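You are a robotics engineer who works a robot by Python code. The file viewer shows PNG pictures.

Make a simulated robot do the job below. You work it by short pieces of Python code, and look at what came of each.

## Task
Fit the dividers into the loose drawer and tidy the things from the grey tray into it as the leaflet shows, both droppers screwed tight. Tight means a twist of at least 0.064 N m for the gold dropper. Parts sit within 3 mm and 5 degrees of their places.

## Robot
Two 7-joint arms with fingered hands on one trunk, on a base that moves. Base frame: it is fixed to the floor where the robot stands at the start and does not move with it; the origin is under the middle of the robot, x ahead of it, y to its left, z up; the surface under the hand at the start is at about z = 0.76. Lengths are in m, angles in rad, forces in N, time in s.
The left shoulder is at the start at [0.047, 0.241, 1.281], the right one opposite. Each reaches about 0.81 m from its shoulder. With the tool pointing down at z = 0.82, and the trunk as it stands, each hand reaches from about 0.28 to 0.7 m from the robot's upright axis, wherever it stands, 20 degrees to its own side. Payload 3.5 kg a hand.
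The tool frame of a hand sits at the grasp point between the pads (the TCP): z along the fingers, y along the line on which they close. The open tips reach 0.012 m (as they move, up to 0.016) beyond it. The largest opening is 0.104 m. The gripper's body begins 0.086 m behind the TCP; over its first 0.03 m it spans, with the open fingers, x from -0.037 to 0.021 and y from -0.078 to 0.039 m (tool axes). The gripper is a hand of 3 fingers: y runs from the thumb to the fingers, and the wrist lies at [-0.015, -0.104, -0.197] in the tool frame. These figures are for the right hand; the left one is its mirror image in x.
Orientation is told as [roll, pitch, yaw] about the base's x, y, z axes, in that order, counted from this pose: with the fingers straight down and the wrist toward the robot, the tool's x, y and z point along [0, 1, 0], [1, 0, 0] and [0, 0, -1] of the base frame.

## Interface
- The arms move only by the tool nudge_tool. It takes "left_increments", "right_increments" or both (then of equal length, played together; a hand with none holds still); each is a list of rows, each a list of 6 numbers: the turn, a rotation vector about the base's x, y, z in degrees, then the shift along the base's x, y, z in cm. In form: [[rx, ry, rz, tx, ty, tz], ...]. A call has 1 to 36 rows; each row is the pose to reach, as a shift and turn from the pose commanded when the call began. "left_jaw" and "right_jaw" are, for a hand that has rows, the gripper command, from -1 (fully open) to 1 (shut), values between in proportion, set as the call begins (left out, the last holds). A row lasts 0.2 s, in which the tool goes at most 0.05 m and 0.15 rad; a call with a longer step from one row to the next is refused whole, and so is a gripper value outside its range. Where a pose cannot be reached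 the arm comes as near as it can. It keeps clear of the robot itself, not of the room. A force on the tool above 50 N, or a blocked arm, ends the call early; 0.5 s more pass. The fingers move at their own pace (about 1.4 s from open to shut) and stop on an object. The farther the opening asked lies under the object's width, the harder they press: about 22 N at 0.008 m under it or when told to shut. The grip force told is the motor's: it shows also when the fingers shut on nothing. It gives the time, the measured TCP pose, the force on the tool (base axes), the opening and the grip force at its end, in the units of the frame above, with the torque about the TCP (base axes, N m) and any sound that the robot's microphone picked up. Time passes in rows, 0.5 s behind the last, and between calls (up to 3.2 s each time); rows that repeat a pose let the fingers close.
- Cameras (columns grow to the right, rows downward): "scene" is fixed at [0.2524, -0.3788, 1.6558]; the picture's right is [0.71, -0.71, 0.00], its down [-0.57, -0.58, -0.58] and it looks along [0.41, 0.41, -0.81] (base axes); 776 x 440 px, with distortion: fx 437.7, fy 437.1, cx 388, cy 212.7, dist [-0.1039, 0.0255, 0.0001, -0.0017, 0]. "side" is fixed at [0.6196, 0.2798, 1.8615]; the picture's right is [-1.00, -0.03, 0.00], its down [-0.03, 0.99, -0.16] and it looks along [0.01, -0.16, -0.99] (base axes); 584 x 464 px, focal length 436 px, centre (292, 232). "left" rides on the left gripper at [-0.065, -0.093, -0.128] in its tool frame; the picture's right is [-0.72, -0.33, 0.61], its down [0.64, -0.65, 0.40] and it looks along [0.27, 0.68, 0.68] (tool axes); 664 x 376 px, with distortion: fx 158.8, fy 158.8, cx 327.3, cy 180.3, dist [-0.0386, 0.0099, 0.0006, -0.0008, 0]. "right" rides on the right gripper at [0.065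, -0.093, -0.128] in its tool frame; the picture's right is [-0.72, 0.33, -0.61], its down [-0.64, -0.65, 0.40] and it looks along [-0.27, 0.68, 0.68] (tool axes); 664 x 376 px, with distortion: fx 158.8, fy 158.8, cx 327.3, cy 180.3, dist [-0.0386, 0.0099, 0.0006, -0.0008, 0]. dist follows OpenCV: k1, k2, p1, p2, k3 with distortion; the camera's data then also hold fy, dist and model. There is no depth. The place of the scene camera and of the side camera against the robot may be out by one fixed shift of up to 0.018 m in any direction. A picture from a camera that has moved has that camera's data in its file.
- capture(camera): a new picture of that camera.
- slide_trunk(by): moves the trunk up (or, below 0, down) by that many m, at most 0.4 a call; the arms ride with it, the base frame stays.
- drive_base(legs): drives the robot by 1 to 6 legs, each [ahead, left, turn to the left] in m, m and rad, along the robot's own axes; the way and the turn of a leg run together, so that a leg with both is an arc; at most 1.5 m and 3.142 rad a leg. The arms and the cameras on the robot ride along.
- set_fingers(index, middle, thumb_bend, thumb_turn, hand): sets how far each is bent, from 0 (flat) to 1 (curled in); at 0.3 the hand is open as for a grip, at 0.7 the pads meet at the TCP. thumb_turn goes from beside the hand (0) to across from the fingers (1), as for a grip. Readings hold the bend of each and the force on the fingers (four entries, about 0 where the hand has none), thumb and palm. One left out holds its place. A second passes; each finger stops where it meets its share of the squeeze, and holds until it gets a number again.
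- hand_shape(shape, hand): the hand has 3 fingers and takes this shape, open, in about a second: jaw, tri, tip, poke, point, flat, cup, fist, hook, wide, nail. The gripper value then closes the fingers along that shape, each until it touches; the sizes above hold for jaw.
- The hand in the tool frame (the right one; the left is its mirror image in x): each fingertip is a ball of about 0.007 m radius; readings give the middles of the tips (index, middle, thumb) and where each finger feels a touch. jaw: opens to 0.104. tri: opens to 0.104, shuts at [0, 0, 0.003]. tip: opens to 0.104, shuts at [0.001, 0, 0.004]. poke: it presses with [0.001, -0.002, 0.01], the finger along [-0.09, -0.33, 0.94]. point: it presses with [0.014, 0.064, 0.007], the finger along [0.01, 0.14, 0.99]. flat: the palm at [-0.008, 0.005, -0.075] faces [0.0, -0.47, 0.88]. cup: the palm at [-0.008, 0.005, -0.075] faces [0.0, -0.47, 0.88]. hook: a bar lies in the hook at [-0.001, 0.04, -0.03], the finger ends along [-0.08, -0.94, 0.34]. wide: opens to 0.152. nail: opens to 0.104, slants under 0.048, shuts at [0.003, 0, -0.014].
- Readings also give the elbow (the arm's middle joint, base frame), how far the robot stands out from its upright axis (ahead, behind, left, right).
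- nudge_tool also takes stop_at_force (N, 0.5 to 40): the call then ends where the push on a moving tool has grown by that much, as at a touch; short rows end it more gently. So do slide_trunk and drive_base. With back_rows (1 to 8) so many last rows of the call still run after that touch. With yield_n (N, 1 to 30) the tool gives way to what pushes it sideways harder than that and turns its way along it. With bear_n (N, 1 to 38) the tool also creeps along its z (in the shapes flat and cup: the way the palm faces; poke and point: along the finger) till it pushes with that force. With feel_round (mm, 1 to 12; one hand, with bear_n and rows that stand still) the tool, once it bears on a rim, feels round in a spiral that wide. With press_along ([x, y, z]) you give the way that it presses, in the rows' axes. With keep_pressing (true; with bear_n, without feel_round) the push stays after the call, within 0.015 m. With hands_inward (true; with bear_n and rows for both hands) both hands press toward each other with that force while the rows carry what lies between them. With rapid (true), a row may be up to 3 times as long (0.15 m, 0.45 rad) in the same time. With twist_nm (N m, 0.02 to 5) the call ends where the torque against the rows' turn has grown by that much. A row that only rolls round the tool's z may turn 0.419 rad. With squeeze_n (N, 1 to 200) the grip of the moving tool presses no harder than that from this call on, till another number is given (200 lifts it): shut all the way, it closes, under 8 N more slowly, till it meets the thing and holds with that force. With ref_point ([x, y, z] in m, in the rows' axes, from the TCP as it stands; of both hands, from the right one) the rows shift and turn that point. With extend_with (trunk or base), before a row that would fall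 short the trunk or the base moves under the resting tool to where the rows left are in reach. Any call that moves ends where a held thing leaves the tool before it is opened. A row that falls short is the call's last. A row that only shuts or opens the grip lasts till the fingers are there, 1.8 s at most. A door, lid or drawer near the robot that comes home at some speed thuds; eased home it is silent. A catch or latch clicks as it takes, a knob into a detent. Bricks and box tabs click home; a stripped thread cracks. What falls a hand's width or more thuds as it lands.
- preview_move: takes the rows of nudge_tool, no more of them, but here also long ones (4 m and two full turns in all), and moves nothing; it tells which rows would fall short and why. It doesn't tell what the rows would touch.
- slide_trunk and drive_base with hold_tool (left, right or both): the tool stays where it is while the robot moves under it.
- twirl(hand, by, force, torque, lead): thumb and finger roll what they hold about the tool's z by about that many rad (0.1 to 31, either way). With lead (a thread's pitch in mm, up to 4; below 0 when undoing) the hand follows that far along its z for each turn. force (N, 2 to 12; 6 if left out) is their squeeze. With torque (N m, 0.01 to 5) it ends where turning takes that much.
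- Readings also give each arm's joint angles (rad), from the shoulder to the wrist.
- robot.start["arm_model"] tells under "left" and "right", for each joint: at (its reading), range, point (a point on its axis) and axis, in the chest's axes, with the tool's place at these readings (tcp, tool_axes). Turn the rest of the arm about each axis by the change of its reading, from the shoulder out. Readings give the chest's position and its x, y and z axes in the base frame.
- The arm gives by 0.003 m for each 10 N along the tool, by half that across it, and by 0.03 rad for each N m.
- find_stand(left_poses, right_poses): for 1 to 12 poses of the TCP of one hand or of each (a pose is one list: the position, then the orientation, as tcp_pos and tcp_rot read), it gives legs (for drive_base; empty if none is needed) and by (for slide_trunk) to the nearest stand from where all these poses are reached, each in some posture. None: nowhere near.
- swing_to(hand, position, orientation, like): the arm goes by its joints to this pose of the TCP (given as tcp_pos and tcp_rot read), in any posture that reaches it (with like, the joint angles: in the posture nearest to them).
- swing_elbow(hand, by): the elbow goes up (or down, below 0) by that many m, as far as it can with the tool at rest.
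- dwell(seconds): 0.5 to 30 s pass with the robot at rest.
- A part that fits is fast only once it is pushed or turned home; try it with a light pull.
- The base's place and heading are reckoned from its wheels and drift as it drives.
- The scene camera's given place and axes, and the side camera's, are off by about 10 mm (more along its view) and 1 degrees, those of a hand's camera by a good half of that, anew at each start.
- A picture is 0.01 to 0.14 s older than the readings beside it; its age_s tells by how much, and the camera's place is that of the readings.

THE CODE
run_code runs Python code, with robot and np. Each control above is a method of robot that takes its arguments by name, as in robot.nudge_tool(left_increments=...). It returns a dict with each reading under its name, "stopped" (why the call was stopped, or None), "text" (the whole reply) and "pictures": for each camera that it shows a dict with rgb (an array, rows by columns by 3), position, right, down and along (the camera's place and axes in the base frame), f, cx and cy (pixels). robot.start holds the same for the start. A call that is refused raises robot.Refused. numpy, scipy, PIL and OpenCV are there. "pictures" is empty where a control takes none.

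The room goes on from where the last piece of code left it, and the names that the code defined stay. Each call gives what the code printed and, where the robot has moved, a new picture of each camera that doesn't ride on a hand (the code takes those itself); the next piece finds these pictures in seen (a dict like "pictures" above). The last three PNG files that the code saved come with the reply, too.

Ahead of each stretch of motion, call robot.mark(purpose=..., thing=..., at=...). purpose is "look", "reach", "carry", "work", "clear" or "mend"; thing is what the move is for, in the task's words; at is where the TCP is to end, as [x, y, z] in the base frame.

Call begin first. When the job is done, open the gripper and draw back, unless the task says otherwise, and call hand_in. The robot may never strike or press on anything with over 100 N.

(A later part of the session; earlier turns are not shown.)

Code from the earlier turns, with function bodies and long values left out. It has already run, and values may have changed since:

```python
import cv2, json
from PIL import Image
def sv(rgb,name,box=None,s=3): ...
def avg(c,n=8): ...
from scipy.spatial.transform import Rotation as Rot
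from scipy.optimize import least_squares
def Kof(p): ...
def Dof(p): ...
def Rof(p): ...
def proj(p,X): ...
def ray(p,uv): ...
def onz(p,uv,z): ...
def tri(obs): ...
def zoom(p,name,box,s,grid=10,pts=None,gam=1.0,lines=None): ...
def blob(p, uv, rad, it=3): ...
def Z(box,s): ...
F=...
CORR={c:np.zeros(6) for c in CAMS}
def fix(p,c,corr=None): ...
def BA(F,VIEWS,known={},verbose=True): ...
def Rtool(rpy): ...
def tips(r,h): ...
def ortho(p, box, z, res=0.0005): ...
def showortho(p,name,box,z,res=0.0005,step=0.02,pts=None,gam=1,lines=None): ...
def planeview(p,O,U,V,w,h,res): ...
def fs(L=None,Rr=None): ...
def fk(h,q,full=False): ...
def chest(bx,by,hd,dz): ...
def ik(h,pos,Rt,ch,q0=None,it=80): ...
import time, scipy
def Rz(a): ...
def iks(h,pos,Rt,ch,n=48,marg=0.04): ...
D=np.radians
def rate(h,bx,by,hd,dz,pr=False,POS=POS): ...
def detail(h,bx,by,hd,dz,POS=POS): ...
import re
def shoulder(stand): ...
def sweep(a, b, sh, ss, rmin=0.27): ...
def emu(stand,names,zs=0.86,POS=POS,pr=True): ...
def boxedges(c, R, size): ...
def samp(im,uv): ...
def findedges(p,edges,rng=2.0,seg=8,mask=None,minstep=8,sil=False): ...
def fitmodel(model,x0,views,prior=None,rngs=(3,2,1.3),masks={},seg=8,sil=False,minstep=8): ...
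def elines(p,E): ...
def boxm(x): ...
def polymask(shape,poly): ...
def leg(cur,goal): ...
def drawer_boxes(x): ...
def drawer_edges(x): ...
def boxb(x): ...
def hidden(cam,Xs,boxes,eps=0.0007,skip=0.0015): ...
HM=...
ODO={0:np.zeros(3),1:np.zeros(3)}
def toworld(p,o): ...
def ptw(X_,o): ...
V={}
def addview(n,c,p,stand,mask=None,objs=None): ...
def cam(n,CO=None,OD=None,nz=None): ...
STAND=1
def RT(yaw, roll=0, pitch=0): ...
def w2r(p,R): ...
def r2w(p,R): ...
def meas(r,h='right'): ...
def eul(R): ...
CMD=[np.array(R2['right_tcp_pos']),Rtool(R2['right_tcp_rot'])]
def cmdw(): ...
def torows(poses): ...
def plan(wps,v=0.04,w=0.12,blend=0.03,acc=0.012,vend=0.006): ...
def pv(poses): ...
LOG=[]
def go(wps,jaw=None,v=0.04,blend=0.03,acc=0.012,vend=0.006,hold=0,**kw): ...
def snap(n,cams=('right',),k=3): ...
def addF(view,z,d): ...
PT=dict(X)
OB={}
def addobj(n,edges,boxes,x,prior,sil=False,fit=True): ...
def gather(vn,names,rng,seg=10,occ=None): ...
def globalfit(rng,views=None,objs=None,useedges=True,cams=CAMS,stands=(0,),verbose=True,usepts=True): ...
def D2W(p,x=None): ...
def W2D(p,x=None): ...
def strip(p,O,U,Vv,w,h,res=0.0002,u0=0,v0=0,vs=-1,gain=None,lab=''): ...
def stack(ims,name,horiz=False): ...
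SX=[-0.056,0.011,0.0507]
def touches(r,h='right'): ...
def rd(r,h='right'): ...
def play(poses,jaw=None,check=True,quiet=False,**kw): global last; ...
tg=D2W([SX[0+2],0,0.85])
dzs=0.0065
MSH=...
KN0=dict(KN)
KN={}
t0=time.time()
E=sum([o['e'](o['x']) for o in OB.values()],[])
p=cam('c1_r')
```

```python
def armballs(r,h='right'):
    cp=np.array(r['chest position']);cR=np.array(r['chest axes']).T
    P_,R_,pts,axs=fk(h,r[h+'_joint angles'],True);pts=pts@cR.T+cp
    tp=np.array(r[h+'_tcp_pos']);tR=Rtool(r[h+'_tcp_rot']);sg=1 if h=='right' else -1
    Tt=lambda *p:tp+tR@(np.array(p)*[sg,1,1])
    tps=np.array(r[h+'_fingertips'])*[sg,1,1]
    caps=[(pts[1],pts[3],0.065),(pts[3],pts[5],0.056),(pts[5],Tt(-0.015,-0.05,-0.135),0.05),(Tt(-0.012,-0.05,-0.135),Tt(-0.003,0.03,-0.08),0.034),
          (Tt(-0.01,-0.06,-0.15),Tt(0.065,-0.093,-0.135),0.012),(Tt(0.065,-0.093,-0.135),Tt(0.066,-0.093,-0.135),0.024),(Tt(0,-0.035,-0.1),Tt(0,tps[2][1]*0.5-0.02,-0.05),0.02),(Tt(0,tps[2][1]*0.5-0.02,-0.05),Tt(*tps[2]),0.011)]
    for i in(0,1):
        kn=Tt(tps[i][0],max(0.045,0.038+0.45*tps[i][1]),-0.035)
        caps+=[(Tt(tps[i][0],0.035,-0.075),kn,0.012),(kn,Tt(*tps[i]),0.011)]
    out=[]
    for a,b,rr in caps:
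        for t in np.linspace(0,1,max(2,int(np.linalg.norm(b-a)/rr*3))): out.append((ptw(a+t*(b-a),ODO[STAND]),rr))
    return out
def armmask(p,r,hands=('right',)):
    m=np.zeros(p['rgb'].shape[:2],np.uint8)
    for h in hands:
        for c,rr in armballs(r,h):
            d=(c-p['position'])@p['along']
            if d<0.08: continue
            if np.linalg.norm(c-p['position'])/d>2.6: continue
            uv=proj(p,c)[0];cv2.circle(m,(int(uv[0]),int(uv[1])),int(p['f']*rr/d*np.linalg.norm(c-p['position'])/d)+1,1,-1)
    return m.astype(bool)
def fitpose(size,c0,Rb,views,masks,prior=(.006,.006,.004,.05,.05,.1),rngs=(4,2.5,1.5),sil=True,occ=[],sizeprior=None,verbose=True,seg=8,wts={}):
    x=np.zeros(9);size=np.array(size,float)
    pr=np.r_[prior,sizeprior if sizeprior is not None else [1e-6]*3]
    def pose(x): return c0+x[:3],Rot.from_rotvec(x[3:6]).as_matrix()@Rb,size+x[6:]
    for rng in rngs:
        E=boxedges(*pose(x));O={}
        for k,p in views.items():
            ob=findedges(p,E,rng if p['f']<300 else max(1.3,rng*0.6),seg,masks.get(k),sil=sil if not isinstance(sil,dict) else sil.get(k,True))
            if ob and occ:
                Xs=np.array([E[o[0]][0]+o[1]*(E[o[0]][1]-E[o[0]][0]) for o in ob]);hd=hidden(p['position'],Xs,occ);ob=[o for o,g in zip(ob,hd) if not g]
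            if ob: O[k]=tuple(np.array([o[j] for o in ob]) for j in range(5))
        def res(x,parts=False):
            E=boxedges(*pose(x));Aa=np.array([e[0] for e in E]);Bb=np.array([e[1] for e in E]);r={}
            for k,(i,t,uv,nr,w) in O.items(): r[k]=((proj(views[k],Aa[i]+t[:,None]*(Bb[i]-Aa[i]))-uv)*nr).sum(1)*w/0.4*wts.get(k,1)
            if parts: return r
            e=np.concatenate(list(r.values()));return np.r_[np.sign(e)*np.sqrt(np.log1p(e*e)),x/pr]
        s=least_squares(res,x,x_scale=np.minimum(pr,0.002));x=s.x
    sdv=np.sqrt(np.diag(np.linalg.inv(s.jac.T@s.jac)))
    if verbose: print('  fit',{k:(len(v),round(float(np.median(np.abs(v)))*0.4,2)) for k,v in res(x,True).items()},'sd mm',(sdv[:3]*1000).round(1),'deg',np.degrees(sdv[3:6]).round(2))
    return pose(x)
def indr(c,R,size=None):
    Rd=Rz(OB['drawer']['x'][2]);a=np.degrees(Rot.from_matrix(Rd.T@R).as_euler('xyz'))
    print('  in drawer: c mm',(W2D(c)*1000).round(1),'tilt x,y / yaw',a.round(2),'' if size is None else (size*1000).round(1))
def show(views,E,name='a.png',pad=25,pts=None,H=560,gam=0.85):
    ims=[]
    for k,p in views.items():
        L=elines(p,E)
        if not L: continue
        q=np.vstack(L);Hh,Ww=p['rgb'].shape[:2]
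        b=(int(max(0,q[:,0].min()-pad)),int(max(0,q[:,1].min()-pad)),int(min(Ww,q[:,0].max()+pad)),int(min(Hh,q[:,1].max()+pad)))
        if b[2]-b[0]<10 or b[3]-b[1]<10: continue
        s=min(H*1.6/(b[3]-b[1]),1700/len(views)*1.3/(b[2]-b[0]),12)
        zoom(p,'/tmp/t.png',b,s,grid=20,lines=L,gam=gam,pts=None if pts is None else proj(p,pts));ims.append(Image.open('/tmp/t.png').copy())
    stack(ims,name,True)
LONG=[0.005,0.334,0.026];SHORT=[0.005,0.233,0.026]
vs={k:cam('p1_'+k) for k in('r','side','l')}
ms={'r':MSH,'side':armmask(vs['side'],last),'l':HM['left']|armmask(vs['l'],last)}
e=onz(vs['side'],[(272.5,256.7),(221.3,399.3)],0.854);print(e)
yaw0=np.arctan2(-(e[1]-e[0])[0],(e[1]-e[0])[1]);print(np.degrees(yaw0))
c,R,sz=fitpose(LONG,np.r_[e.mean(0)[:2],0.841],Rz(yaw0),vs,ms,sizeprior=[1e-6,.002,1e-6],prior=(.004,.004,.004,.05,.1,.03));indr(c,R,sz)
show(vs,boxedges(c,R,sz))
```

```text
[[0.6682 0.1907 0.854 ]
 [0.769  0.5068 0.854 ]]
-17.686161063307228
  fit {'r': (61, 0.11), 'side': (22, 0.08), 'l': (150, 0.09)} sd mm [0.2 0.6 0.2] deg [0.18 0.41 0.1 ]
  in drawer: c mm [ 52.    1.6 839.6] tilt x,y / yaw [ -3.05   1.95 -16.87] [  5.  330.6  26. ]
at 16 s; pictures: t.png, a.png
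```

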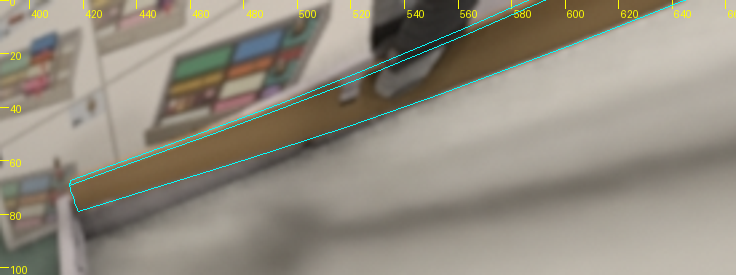

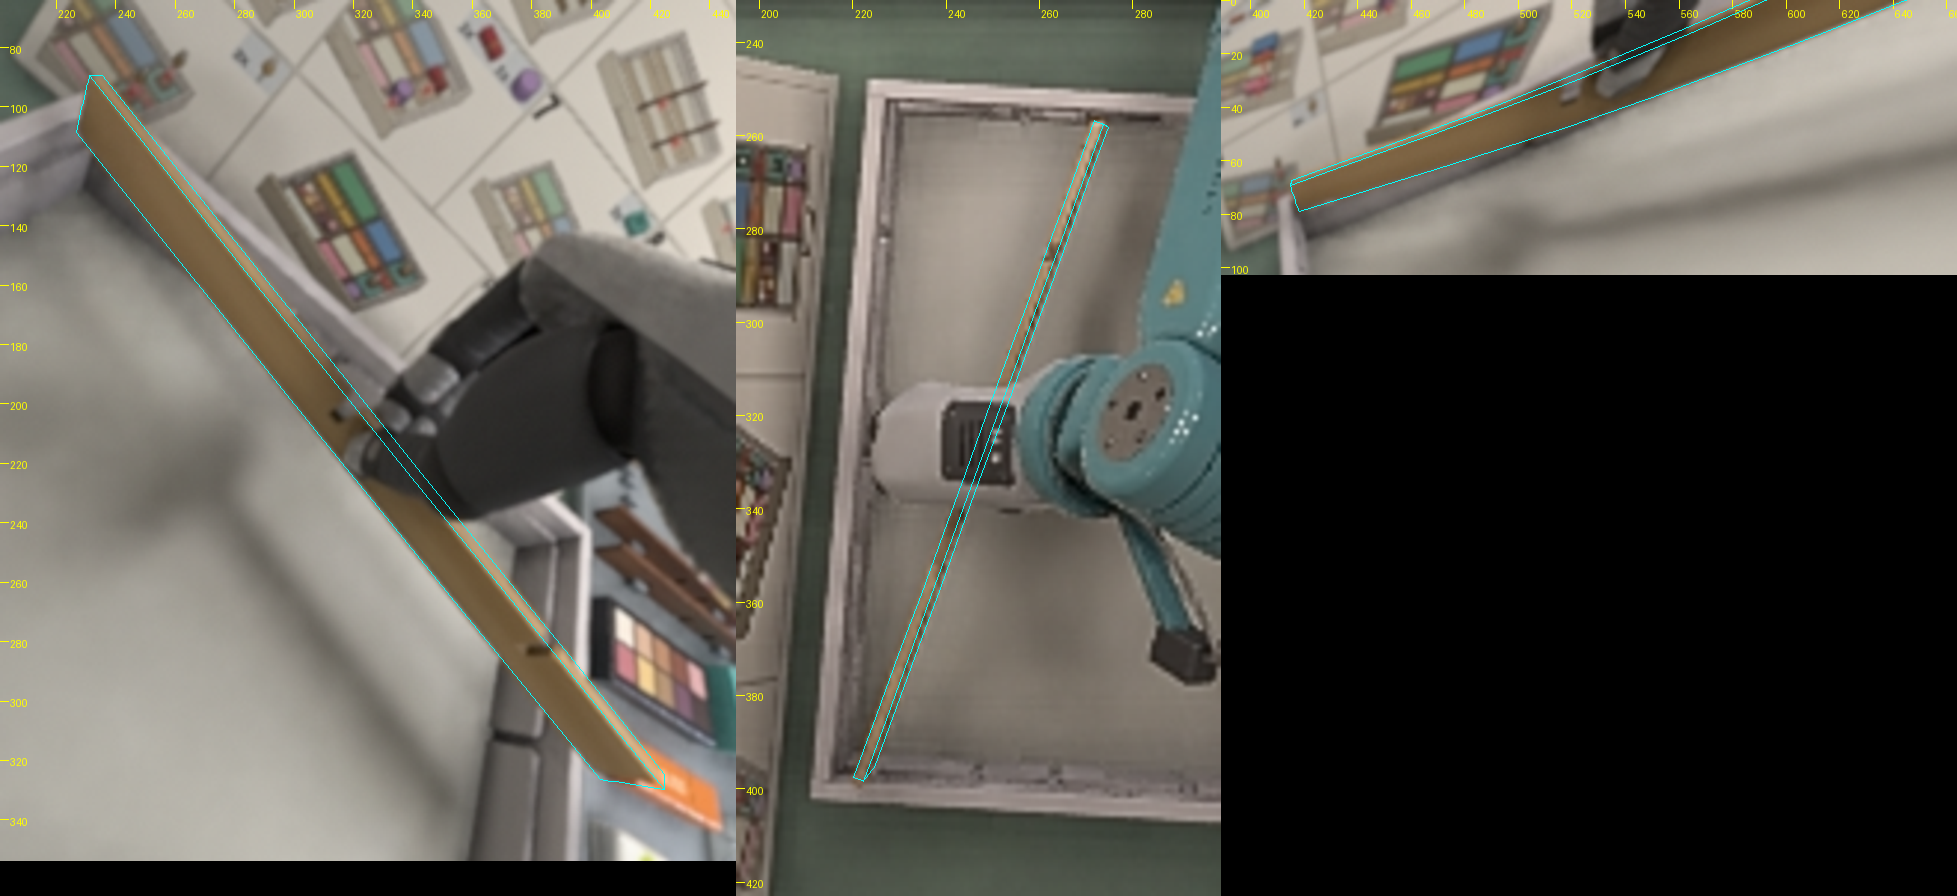

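```python
def relto(c,R):
    p,Q=cmdw();return Q.T@(c-p),Q.T@R
def tcpfor(rel,c,R):
    Q=R@rel[1].T;return c-Q@rel[0],Q
def objat(rel):
    p,Q=cmdw();return p+Q@rel[0],Q@rel[1]
NV=[0]
def look(size,rel,cams=('right','side','left'),mask=None,draw=True,**kw):
    NV[0]+=1;n='v%d_'%NV[0];snap(n,cams)
    vs={};ms={}
    for c in cams:
        k=n+(c[0] if c in('left','right') else c);V[k]['objs']=[];vs[c]=cam(k)
        ms[c]=(MSH if mask is None else mask) if c=='right' else armmask(vs[c],last)|(HM['left'] if c=='left' else False)
    c,R=objat(rel)
    c,R,sz=fitpose(size,c,R,vs,ms,**kw);indr(c,R,sz)
    if draw: show(vs,boxedges(c,R,sz))
    global LV;LV=(vs,ms,n)
    return c,R
Rd=Rz(OB['drawer']['x'][2])
rel=relto(c,R)
tg=tcpfor(rel,D2W([SX[2],0,0.8355]),Rd);print(tg[0],eul(tg[1]))
r=go([tg],v=0.02,acc=0.007)
c,R=look(LONG,rel,prior=(.004,.004,.004,.05,.1,.05),rngs=(7,4,2,1.5));rel=relto(c,R)
```

```text
[0.7161 0.3457 0.8458] [ 2.3575 -2.7454 15.1661]
t 17.5 stop None | W [0.7175 0.3471 0.8457] rot [ 2.81 -2.58 15.18] F [0.1, -0.3, -1.4]  M [0.02, 0.0, 0.01] w 0.0019 g 22.0
   tips [[0.0061, 0.0049, 0.0026], [-0.0101, 0.0046, 0.0032], [0.0005, -0.0088, 0.0011]] ff [13.7, 6.9, 0.0, 0.1, 20.6, 0.0] touch [[0.006, 0.0004, 0.0028], [-0.0103, 0.0012, 0.0029], [0.0013, -0.0039, 0.0023]]
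   elbow [0.5579, 0.0371, 0.9362] q [0.716, 0.119, -0.674, 1.674, -0.12, -1.637, 0.988]
   rows 7 err mm [ 1.4  1.4 -0.1] deg [0.39 0.28 0.04]
  fit {'right': (29, 0.2), 'side': (5, 0.27), 'left': (58, 0.55)} sd mm [0.6 0.7 0.5] deg [0.22 1.24 0.25]
  in drawer: c mm [ 47.7   1.9 850.1] tilt x,y / yaw [1.16 2.61 1.09] [  5. 334.  26.]
at 17 s; pictures: scene, side, t.png, a.png
```

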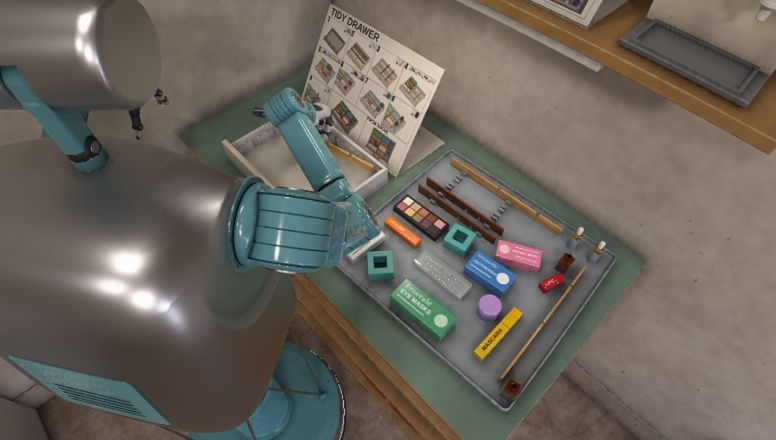

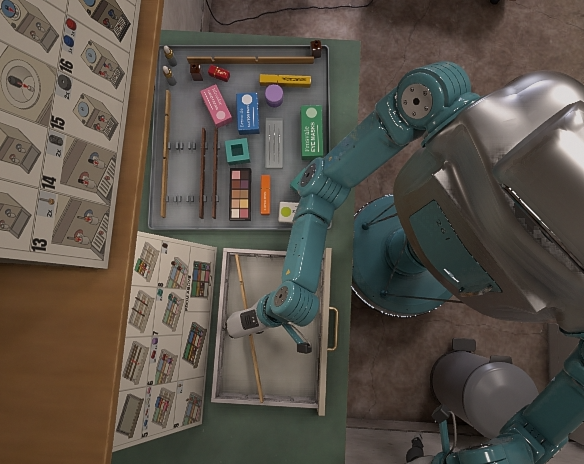

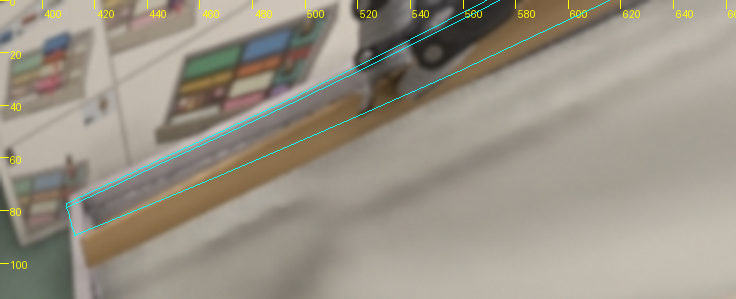

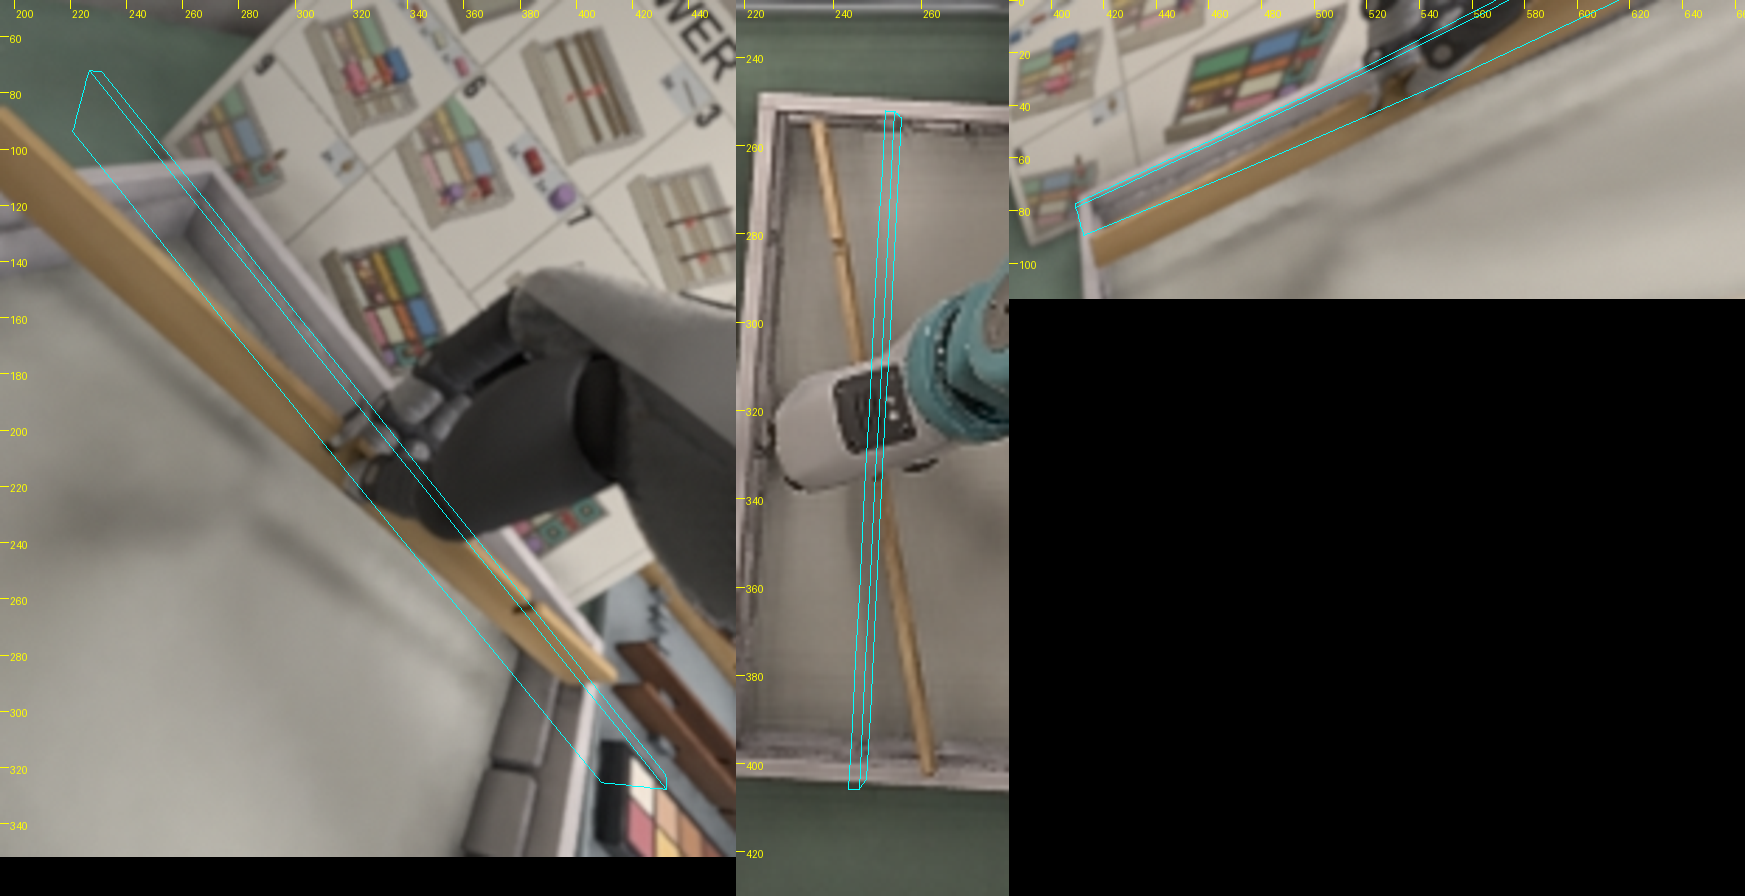

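```python
def ridge(p,mask,z,lo=0.185,hi=0.515,x0=0.6,x1=0.8):
    # line of the light-brown divider's top in the side picture
    a=ortho(p,(x0,x1,lo,hi),z,0.001);m=dict(p);m['rgb']=np.repeat(mask[...,None],3,2).astype(np.float32);mm=ortho(m,(x0,x1,lo,hi),z,0.001)[...,0]>0.2
    s=(a[...,0]-a[...,2])/(a.sum(2)+30);s[mm]=0
    j=s.argmax(0);ok=s.max(0)>0.13;ys=hi-(np.arange(s.shape[1])+.5)*0.001;xs=x1-(j+.5)*0.001
    for it in range(4):
        k=np.polyfit(ys[ok]-0.35,xs[ok],1);ok&=np.abs(np.polyval(k,ys-0.35)-xs)<max(0.003,0.02/(it+1)**2)
    return np.degrees(-np.arctan(k[0])),k[1],ok.sum()
ps=cam('side')
def watch():
    p=dict(ps);p['rgb']=robot.capture(camera='side')['pictures']['side']['rgb'].astype(float)
    return ridge(p,armmask(p,last),0.848)
print(watch())
for i in range(4):
    r=robot.dwell(seconds=0.5);print(r['t'],watch(),r['right_fingertips'],r['right_finger forces'],r['right_bend'],r['right_grip_width'],touches(r))
last=r
```

```text
(np.float64(12.217103444301708), np.float64(0.7138006736484181), np.int64(232))
18.0 (np.float64(12.181588183743129), np.float64(0.7138849616694893), np.int64(235)) [[0.0061, 0.0049, 0.0026], [-0.0101, 0.0046, 0.0032], [0.0005, -0.0088, 0.0011]] [13.7, 6.9, 0.0, 0.0, 20.6, 0.0] [0.71, 0.71, 0.68, 1.0] 0.0019 [[0.0058, 0.0006, 0.0027], [-0.0102, 0.0012, 0.0014], [0.0006, -0.0038, 0.0034]]
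18.5 (np.float64(12.185096144797164), np.float64(0.7138642995547699), np.int64(235)) [[0.0061, 0.0049, 0.0026], [-0.0101, 0.0046, 0.0032], [0.0005, -0.0088, 0.0011]] [13.8, 6.9, 0.0, 0.0, 20.6, 0.1] [0.71, 0.71, 0.68, 1.0] 0.0019 [[0.0066, 0.0005, 0.0032], [-0.0101, 0.0006, 0.0022], [0.0013, -0.0038, 0.0034]]
19.0 (np.float64(17.492872491838444), np.float64(0.713326076487817), np.int64(222)) [[0.0115, 0.003, 0.003], [-0.0109, 0.0064, 0.0034], [-0.0011, -0.0107, 0.0019]] [13.8, 7.3, 0.0, 0.1, 21.6, 0.1] [0.71, 0.7, 0.68, 1.0] 0.0012 [[0.011, -0.0013, 0.0034], [-0.0103, 0.0003, 0.0026], [0.0, -0.0051, 0.0027]]
19.5 (np.float64(23.87856934259316), np.float64(0.712244835749464), np.int64(227)) [[0.0018, 0.0032, 0.0032], [-0.0094, 0.0062, 0.0034], [-0.006, -0.0094, 0.0017]] [17.0, 14.1, 0.0, 0.1, 21.2, 0.1] [0.71, 0.71, 0.68, 1.0] 0.0027 [[0.0006, 0.0023, 0.0015], [-0.0079, 0.0049, 0.003], [-0.0051, -0.0033, 0.0024]]
at 20 s; pictures: scene, side
```

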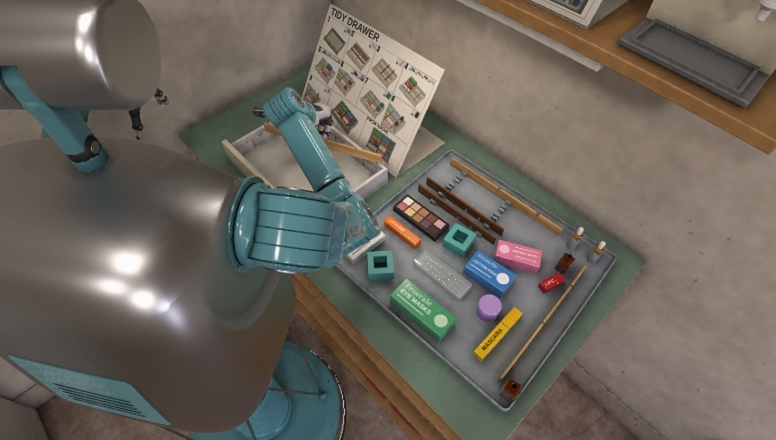

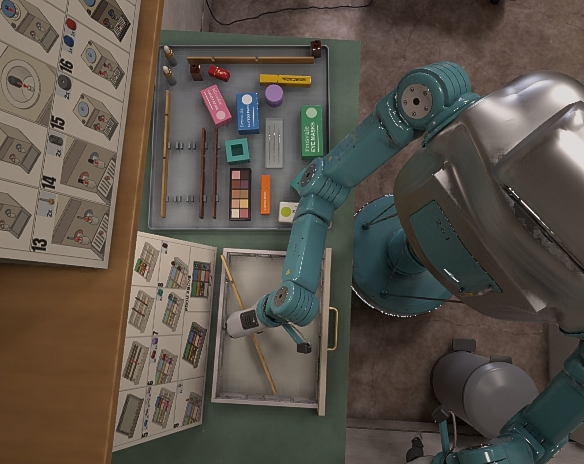

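```python
robot.mark(purpose='mend',thing='long divider',at=[0.717,0.347,0.848])
r=go([(D2W([SX[2],0,0.849]),RT(-0.5))],v=0.025,acc=0.009,jaw=0.0,squeeze_n=8)
print(watch())
snap('w_',('right',));sv(V['w_r']['p']['rgb'],'a.png',(100,40,500,376),s=3)
```

```text
t 21.1 stop None | W [0.718  0.3473 0.8492] rot [ 0.46  0.29 -0.57] F [0.6, -0.3, -0.2]  M [0.0, -0.01, -0.01] w 0.0032 g 7.7
   tips [[0.0058, 0.0061, 0.0031], [-0.0109, 0.006, 0.0034], [-0.0005, -0.0093, 0.0027]] ff [4.3, 2.4, 0.0, 0.0, 6.8, 0.0] touch [[0.0067, 0.0008, 0.0029], [-0.01, 0.0001, 0.0028], [-0.0011, -0.004, 0.0031]]
   elbow [0.5495, 0.0778, 0.9507] q [0.791, 0.0, -0.661, 1.515, -0.229, -1.806, 1.159]
   rows 6 err mm [ 1.1 -0.1  0.2] deg [ 0.46  0.28 -0.07]
(np.float64(-4.160990024079239), np.float64(0.7153451942490173), np.int64(232))
at 21 s; pictures: scene, side, a.png
```

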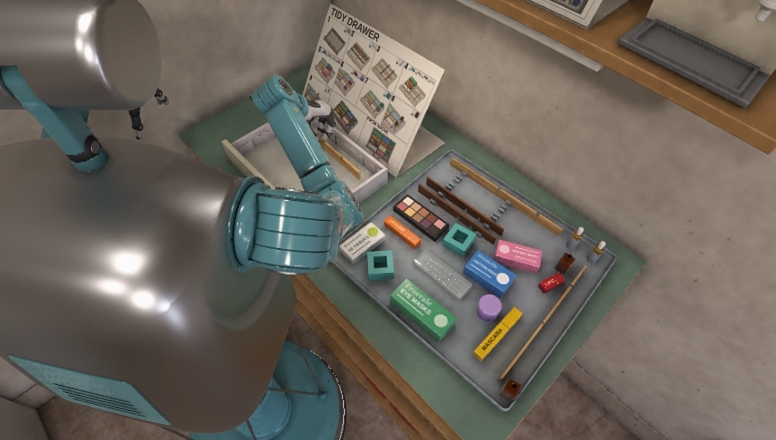

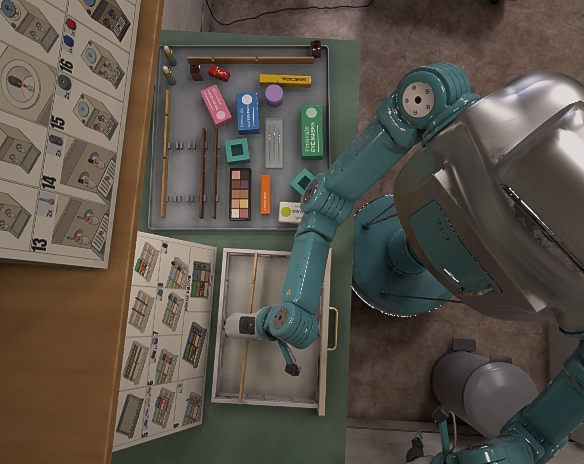

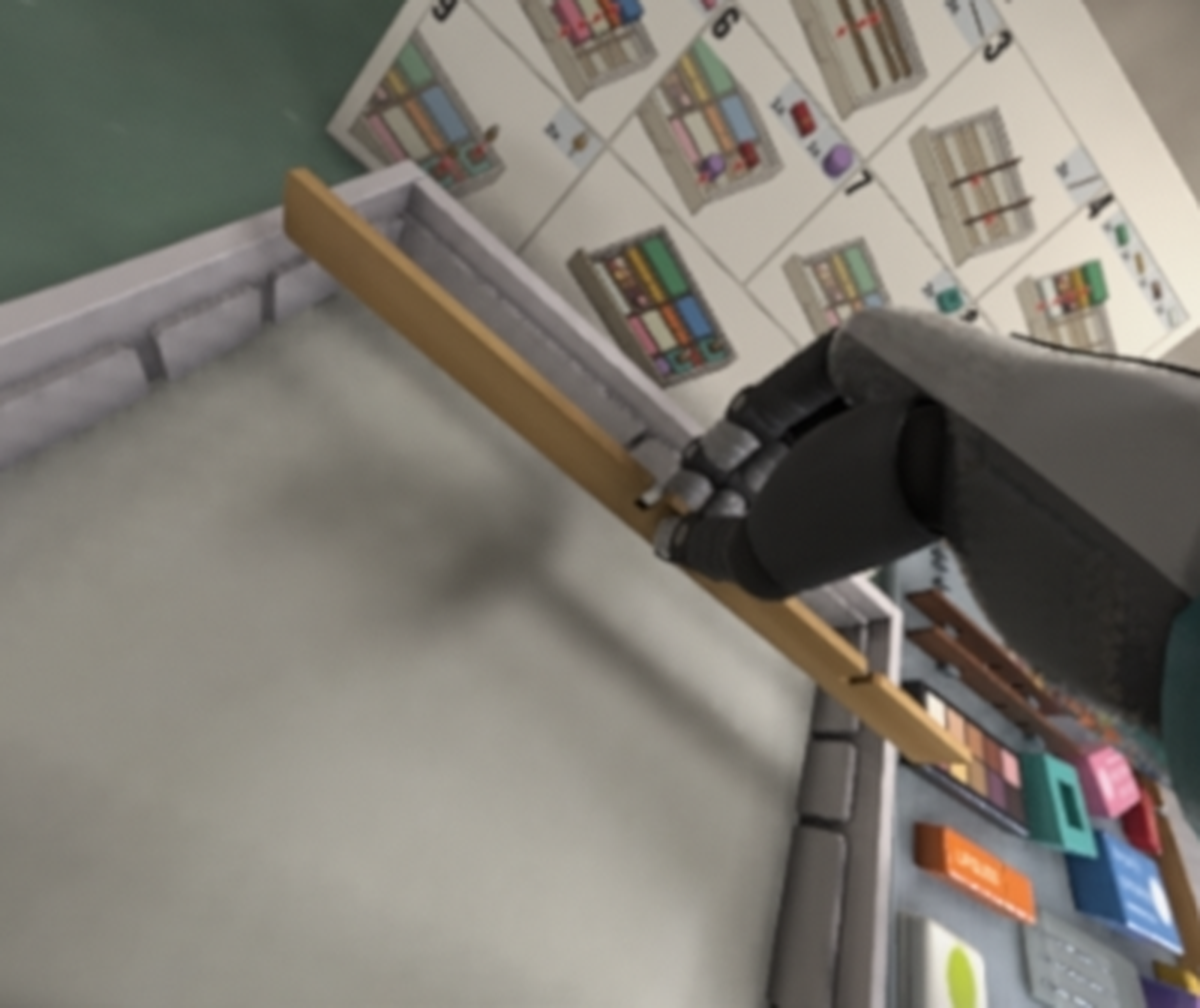

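```python
rel=relto(np.array([0.7155,0.349,0.839]),Rz(D(-4.16))@Rot.from_euler('x',-3,degrees=True).as_matrix())
c,R=look(LONG,rel,prior=(.003,.004,.004,.05,.1,.02),rngs=(5,3,2,1.5),sizeprior=[1e-6,.002,1e-6]);rel=relto(c,R)
```

```text
fit {'right': (59, 0.05), 'side': (11, 0.13), 'left': (148, 0.11)} sd mm [0.2 0.8 0.2] deg [0.14 0.32 0.1 ]
  in drawer: c mm [ 49.9  -1.4 835.9] tilt x,y / yaw [-2.32 -7.44 -2.36] [  5.  333.7  26. ]
at 21 s; pictures: t.png, a.png
```

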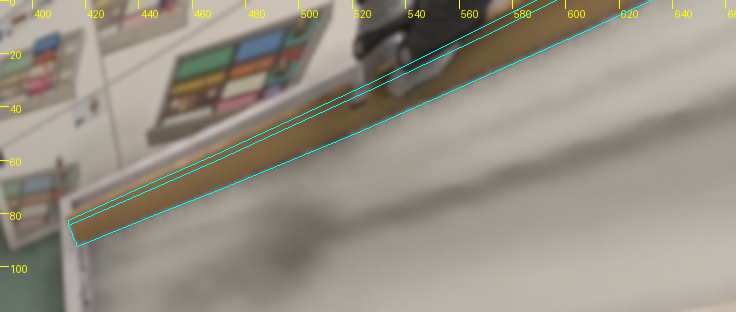

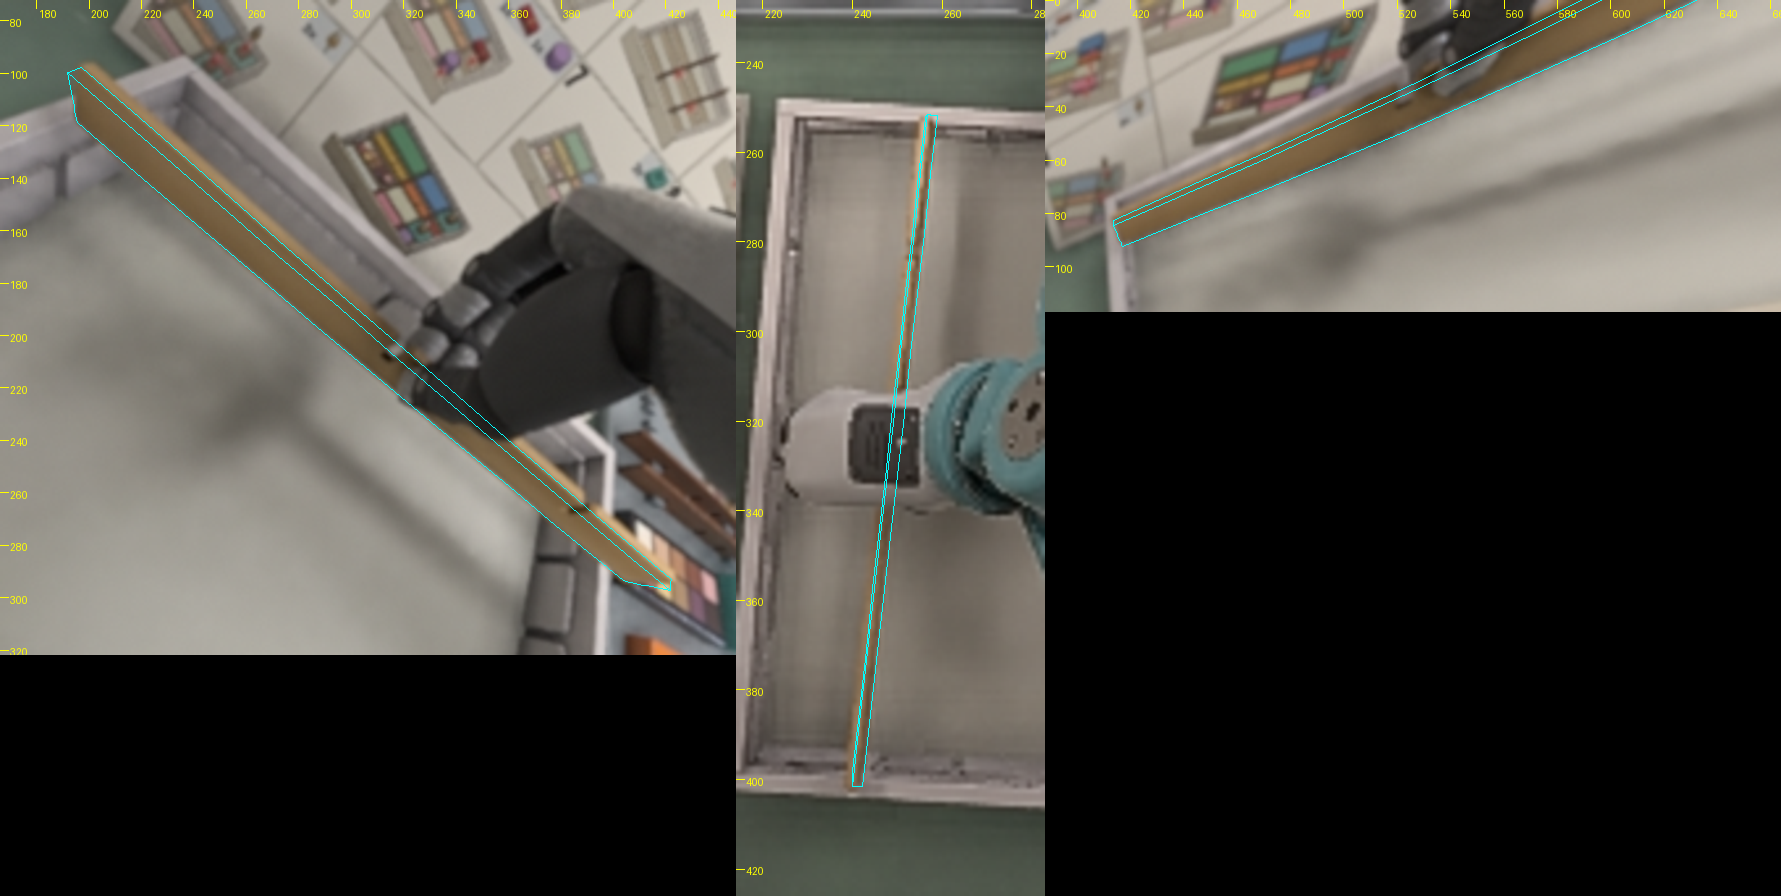

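```python
def chroma(p):
    q=dict(p);a=np.asarray(p['rgb'],float);q['rgb']=a/(a.sum(2,keepdims=True)+25)*500;return q
def fit2(size,c,R,vs,ms,prior,ch=True,rngs=(6,4,2.5),sil2=True,**kw):
    if ch:
        c,R,sz=fitpose(size,c,R,{k:chroma(p) for k,p in vs.items()},ms,prior=prior,rngs=rngs,verbose=False,**kw);indr(c,R,sz)
        return fitpose(size,c,R,vs,ms,prior=prior,rngs=(1.0,0.9),sil=sil2,**kw)
    return fitpose(size,c,R,vs,ms,prior=prior,rngs=tuple(rngs)+(1.5,1.0),sil=sil2,**kw)
def look(size,rel,cams=('right','side','left'),mask=None,draw=True,new=True,prior=(.004,.004,.004,.05,.08,.05),**kw):
    global LV
    if new:
        NV[0]+=1;snap('v%d_'%NV[0],cams)
    n='v%d_'%NV[0];vs={};ms={}
    for c in cams:
        k=n+(c[0] if c in('left','right') else c);V[k]['objs']=[];vs[c]=cam(k)
        ms[c]=(MSH if mask is None else mask) if c=='right' else armmask(vs[c],last)|(HM['left'] if c=='left' else False)
    c,R=objat(rel)
    c,R,sz=fit2(size,c,R,vs,ms,prior,**kw);indr(c,R,sz)
    if draw: show(vs,boxedges(c,R,sz))
    LV=(vs,ms,n)
    return c,R
rel=relto(np.array([0.7155,0.349,0.839]),Rz(D(-4.16))@Rot.from_euler('x',-3,degrees=True).as_matrix())
c,R=look(LONG,rel,new=False,sizeprior=[1e-6,.002,1e-6]);rel=relto(c,R)
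vs,ms,n=LV
stack([Image.fromarray(np.clip(chroma(vs[k])['rgb']*1.2-60,0,255).astype(np.uint8)) for k in vs],'b.png',True)
```

```text
in drawer: c mm [ 51.2  -2.4 838.6] tilt x,y / yaw [-2.29  3.84 -2.74] [  5.  334.7  26. ]
  fit {'right': (58, 0.11), 'side': (23, 0.25), 'left': (158, 0.11)} sd mm [0.2 0.7 0.2] deg [0.13 0.46 0.1 ]
  in drawer: c mm [ 52.1  -2.1 836.2] tilt x,y / yaw [-2.43  5.59 -2.97] [  5.  337.2  26. ]
at 21 s; pictures: t.png, a.png, b.png
```

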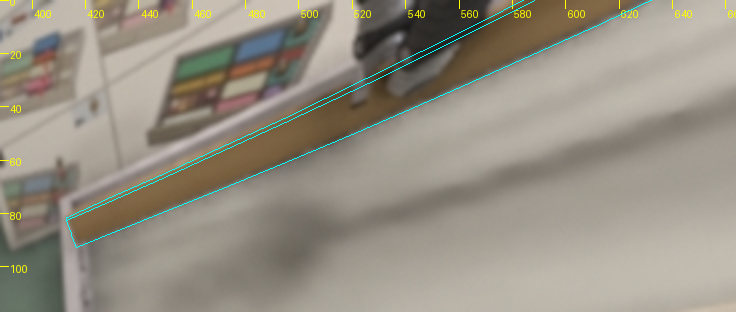

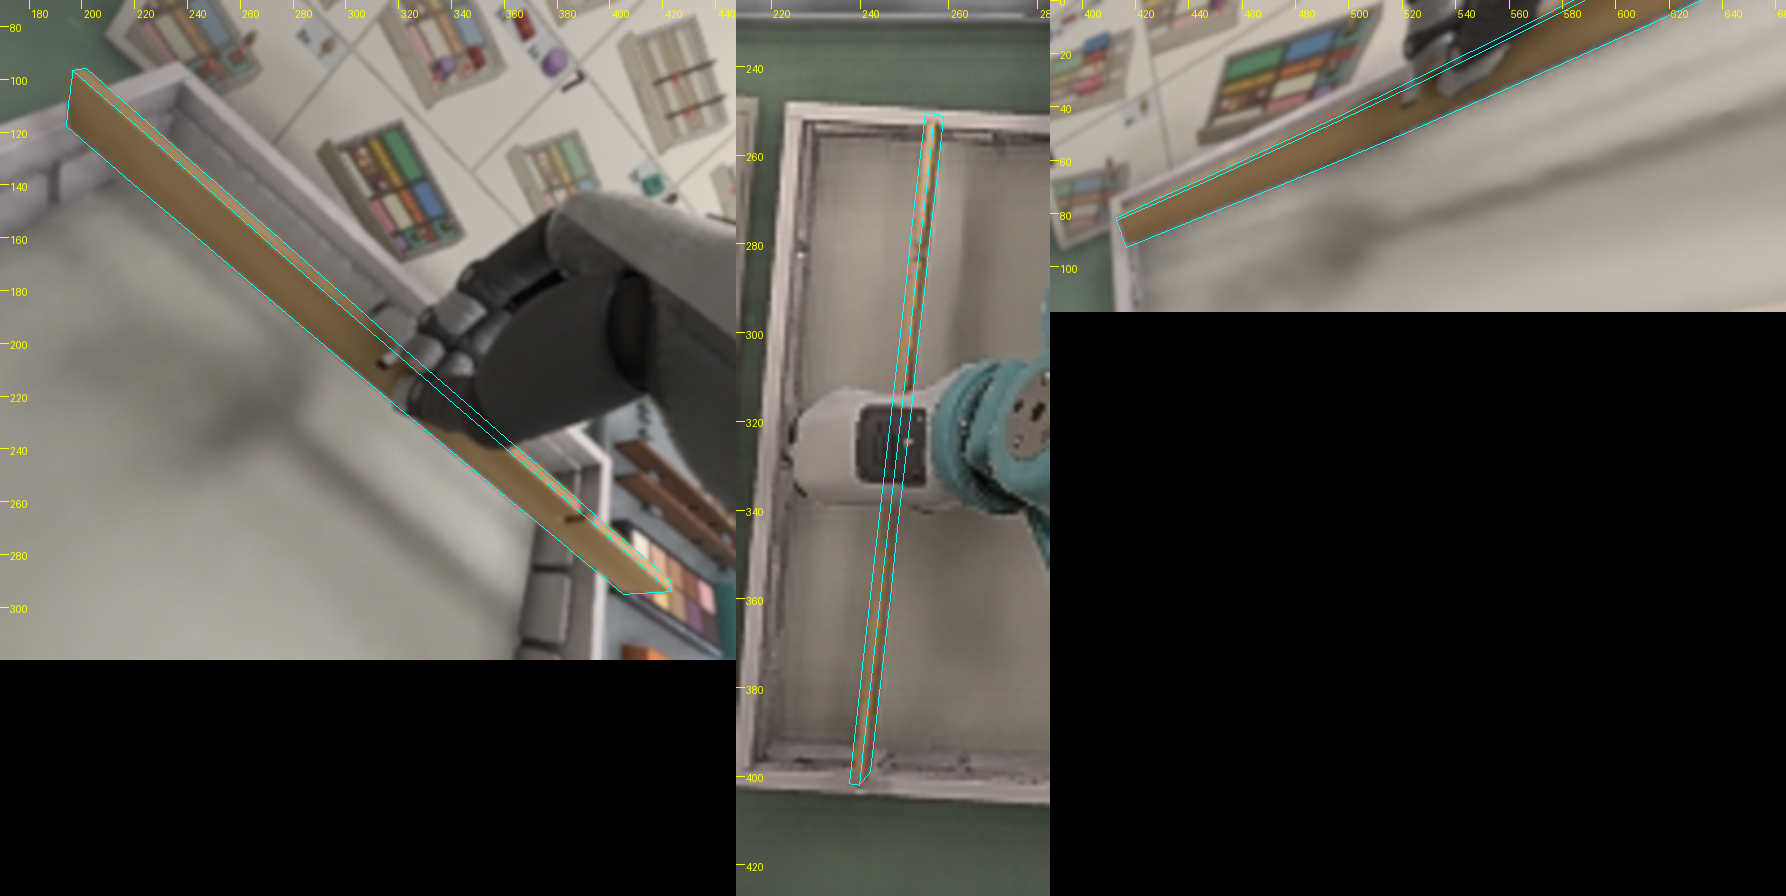

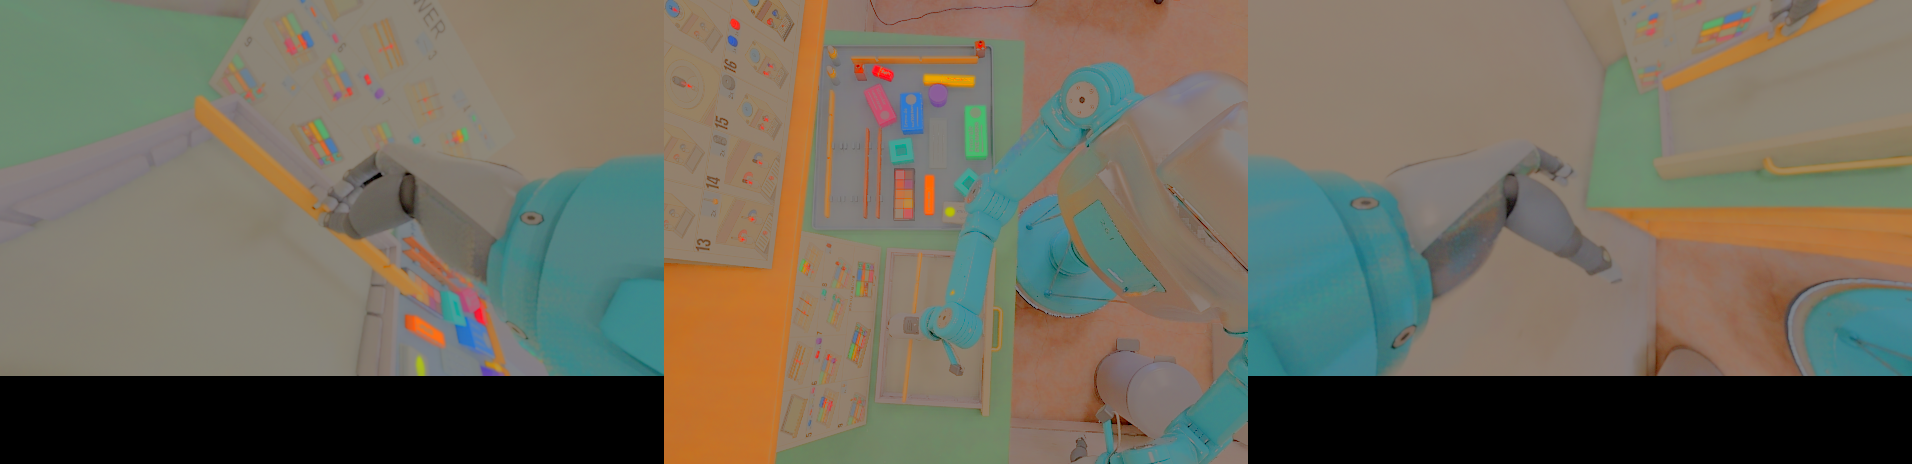

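```python
def opp(p):
    q=dict(p);a=np.asarray(p['rgb'],float);g=np.array([1,0.94,0.87]);g/=np.linalg.norm(g)
    q['rgb']=(a-0.9*(a@g)[...,None]*g)*2.5;return q
def fit2(size,c,R,vs,ms,prior,ch=True,rngs=(6,4,2.5),sil2=True,**kw):
    if ch:
        c,R,sz=fitpose(size,c,R,{k:chroma(p) for k,p in vs.items()},ms,prior=prior,rngs=rngs,verbose=False,**kw)
        return fitpose(size,c,R,{k:opp(p) for k,p in vs.items()},ms,prior=prior,rngs=(1.6,1.2),sil=True,**kw)
    return fitpose(size,c,R,vs,ms,prior=prior,rngs=tuple(rngs)+(1.5,1.0),sil=sil2,**kw)
for k,names,sz0 in(('L2',('h1_r','side','scene','r2'),LONG),('L1',('h1_r','side','scene','g1a_r'),LONG),('L3',('left','side','scene'),LONG),('S1',('h1_r','side','scene','c1_r','g1b_r'),SHORT),('S2',('h1_r','side','scene','c1_r','r2'),SHORT)):
    x=OB[k]['x'];vv={n:cam(n) for n in names};mm={n:V[n]['mask'] for n in names}
    occ=sum([OB[j]['b'](OB[j]['x']) for j in OB if j!=k],[])
    c_,R_,s_=fit2(sz0,np.array([x[0],x[1],0.78]),Rz(x[2]),vv,mm,(.003,.003,.003,.02,.08,.02),rngs=(2.5,2),sizeprior=[.001,.002,.001],occ=occ)
    print(k,c_,Rot.from_matrix(R_).as_euler('xyz',degrees=True).round(2),s_)
c,R=look(LONG,rel,new=False,sizeprior=[1e-6,.002,1e-6]);
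c,R=look(LONG,rel,new=False,sizeprior=[.001,.002,.001]);
```

```text
fit {'h1_r': (56, 0.05), 'side': (31, 0.1), 'scene': (32, 0.05), 'r2': (27, 0.12)} sd mm [0.2 0.5 0.4] deg [0.24 1.59 0.11]
L2 [ 0.9229 -0.0734  0.7795] [ 0.01 -0.37  1.76] [0.0055 0.334  0.0266]
  fit {'h1_r': (38, 0.16), 'side': (31, 0.13), 'scene': (30, 0.18), 'g1a_r': (40, 0.12)} sd mm [0.3 0.5 0.4] deg [0.18 1.62 0.12]
L1 [ 0.9551 -0.0752  0.7806] [0.11 0.11 1.9 ] [0.0051 0.3336 0.0277]
  fit {'left': (34, 0.05), 'side': (30, 0.05), 'scene': (17, 0.02)} sd mm [0.8 0.3 0.3] deg [1.04 0.18 0.11]
L3 [ 0.7478 -0.3385  0.7799] [ 0.05 -0.84 91.6 ] [0.0053 0.3342 0.0275]
  fit {'h1_r': (54, 0.08), 'side': (21, 0.25), 'scene': (20, 0.27), 'c1_r': (51, 0.05), 'g1b_r': (86, 0.13)} sd mm [0.1 0.4 0.4] deg [0.25 0.46 0.06]
S1 [ 0.857  -0.0248  0.7793] [-0.05 -0.22  1.75] [0.0052 0.2332 0.0257]
  fit {'h1_r': (43, 0.05), 'side': (21, 0.17), 'scene': (20, 0.11), 'c1_r': (47, 0.08), 'r2': (23, 0.13)} sd mm [0.1 0.4 0.4] deg [0.21 0.38 0.03]
S2 [ 0.825  -0.0259  0.7802] [-0.13 -0.66  1.75] [0.0049 0.232  0.0273]
  fit {'right': (61, 0.12), 'side': (23, 0.29), 'left': (160, 0.09)} sd mm [0.2 0.7 0.2] deg [0.13 0.39 0.1 ]
  in drawer: c mm [ 50.8  -2.2 838.6] tilt x,y / yaw [-2.33  4.04 -2.74] [  5.  334.4  26. ]
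  fit {'right': (60, 0.09), 'side': (23, 0.21), 'left': (159, 0.08)} sd mm [0.2 0.7 0.2] deg [0.16 1.63 0.12]
  in drawer: c mm [ 51.   -1.8 838.3] tilt x,y / yaw [-2.38  4.32 -2.81] [  5.5 334.1  25.2]
at 21 s; pictures: t.png, a.png
```

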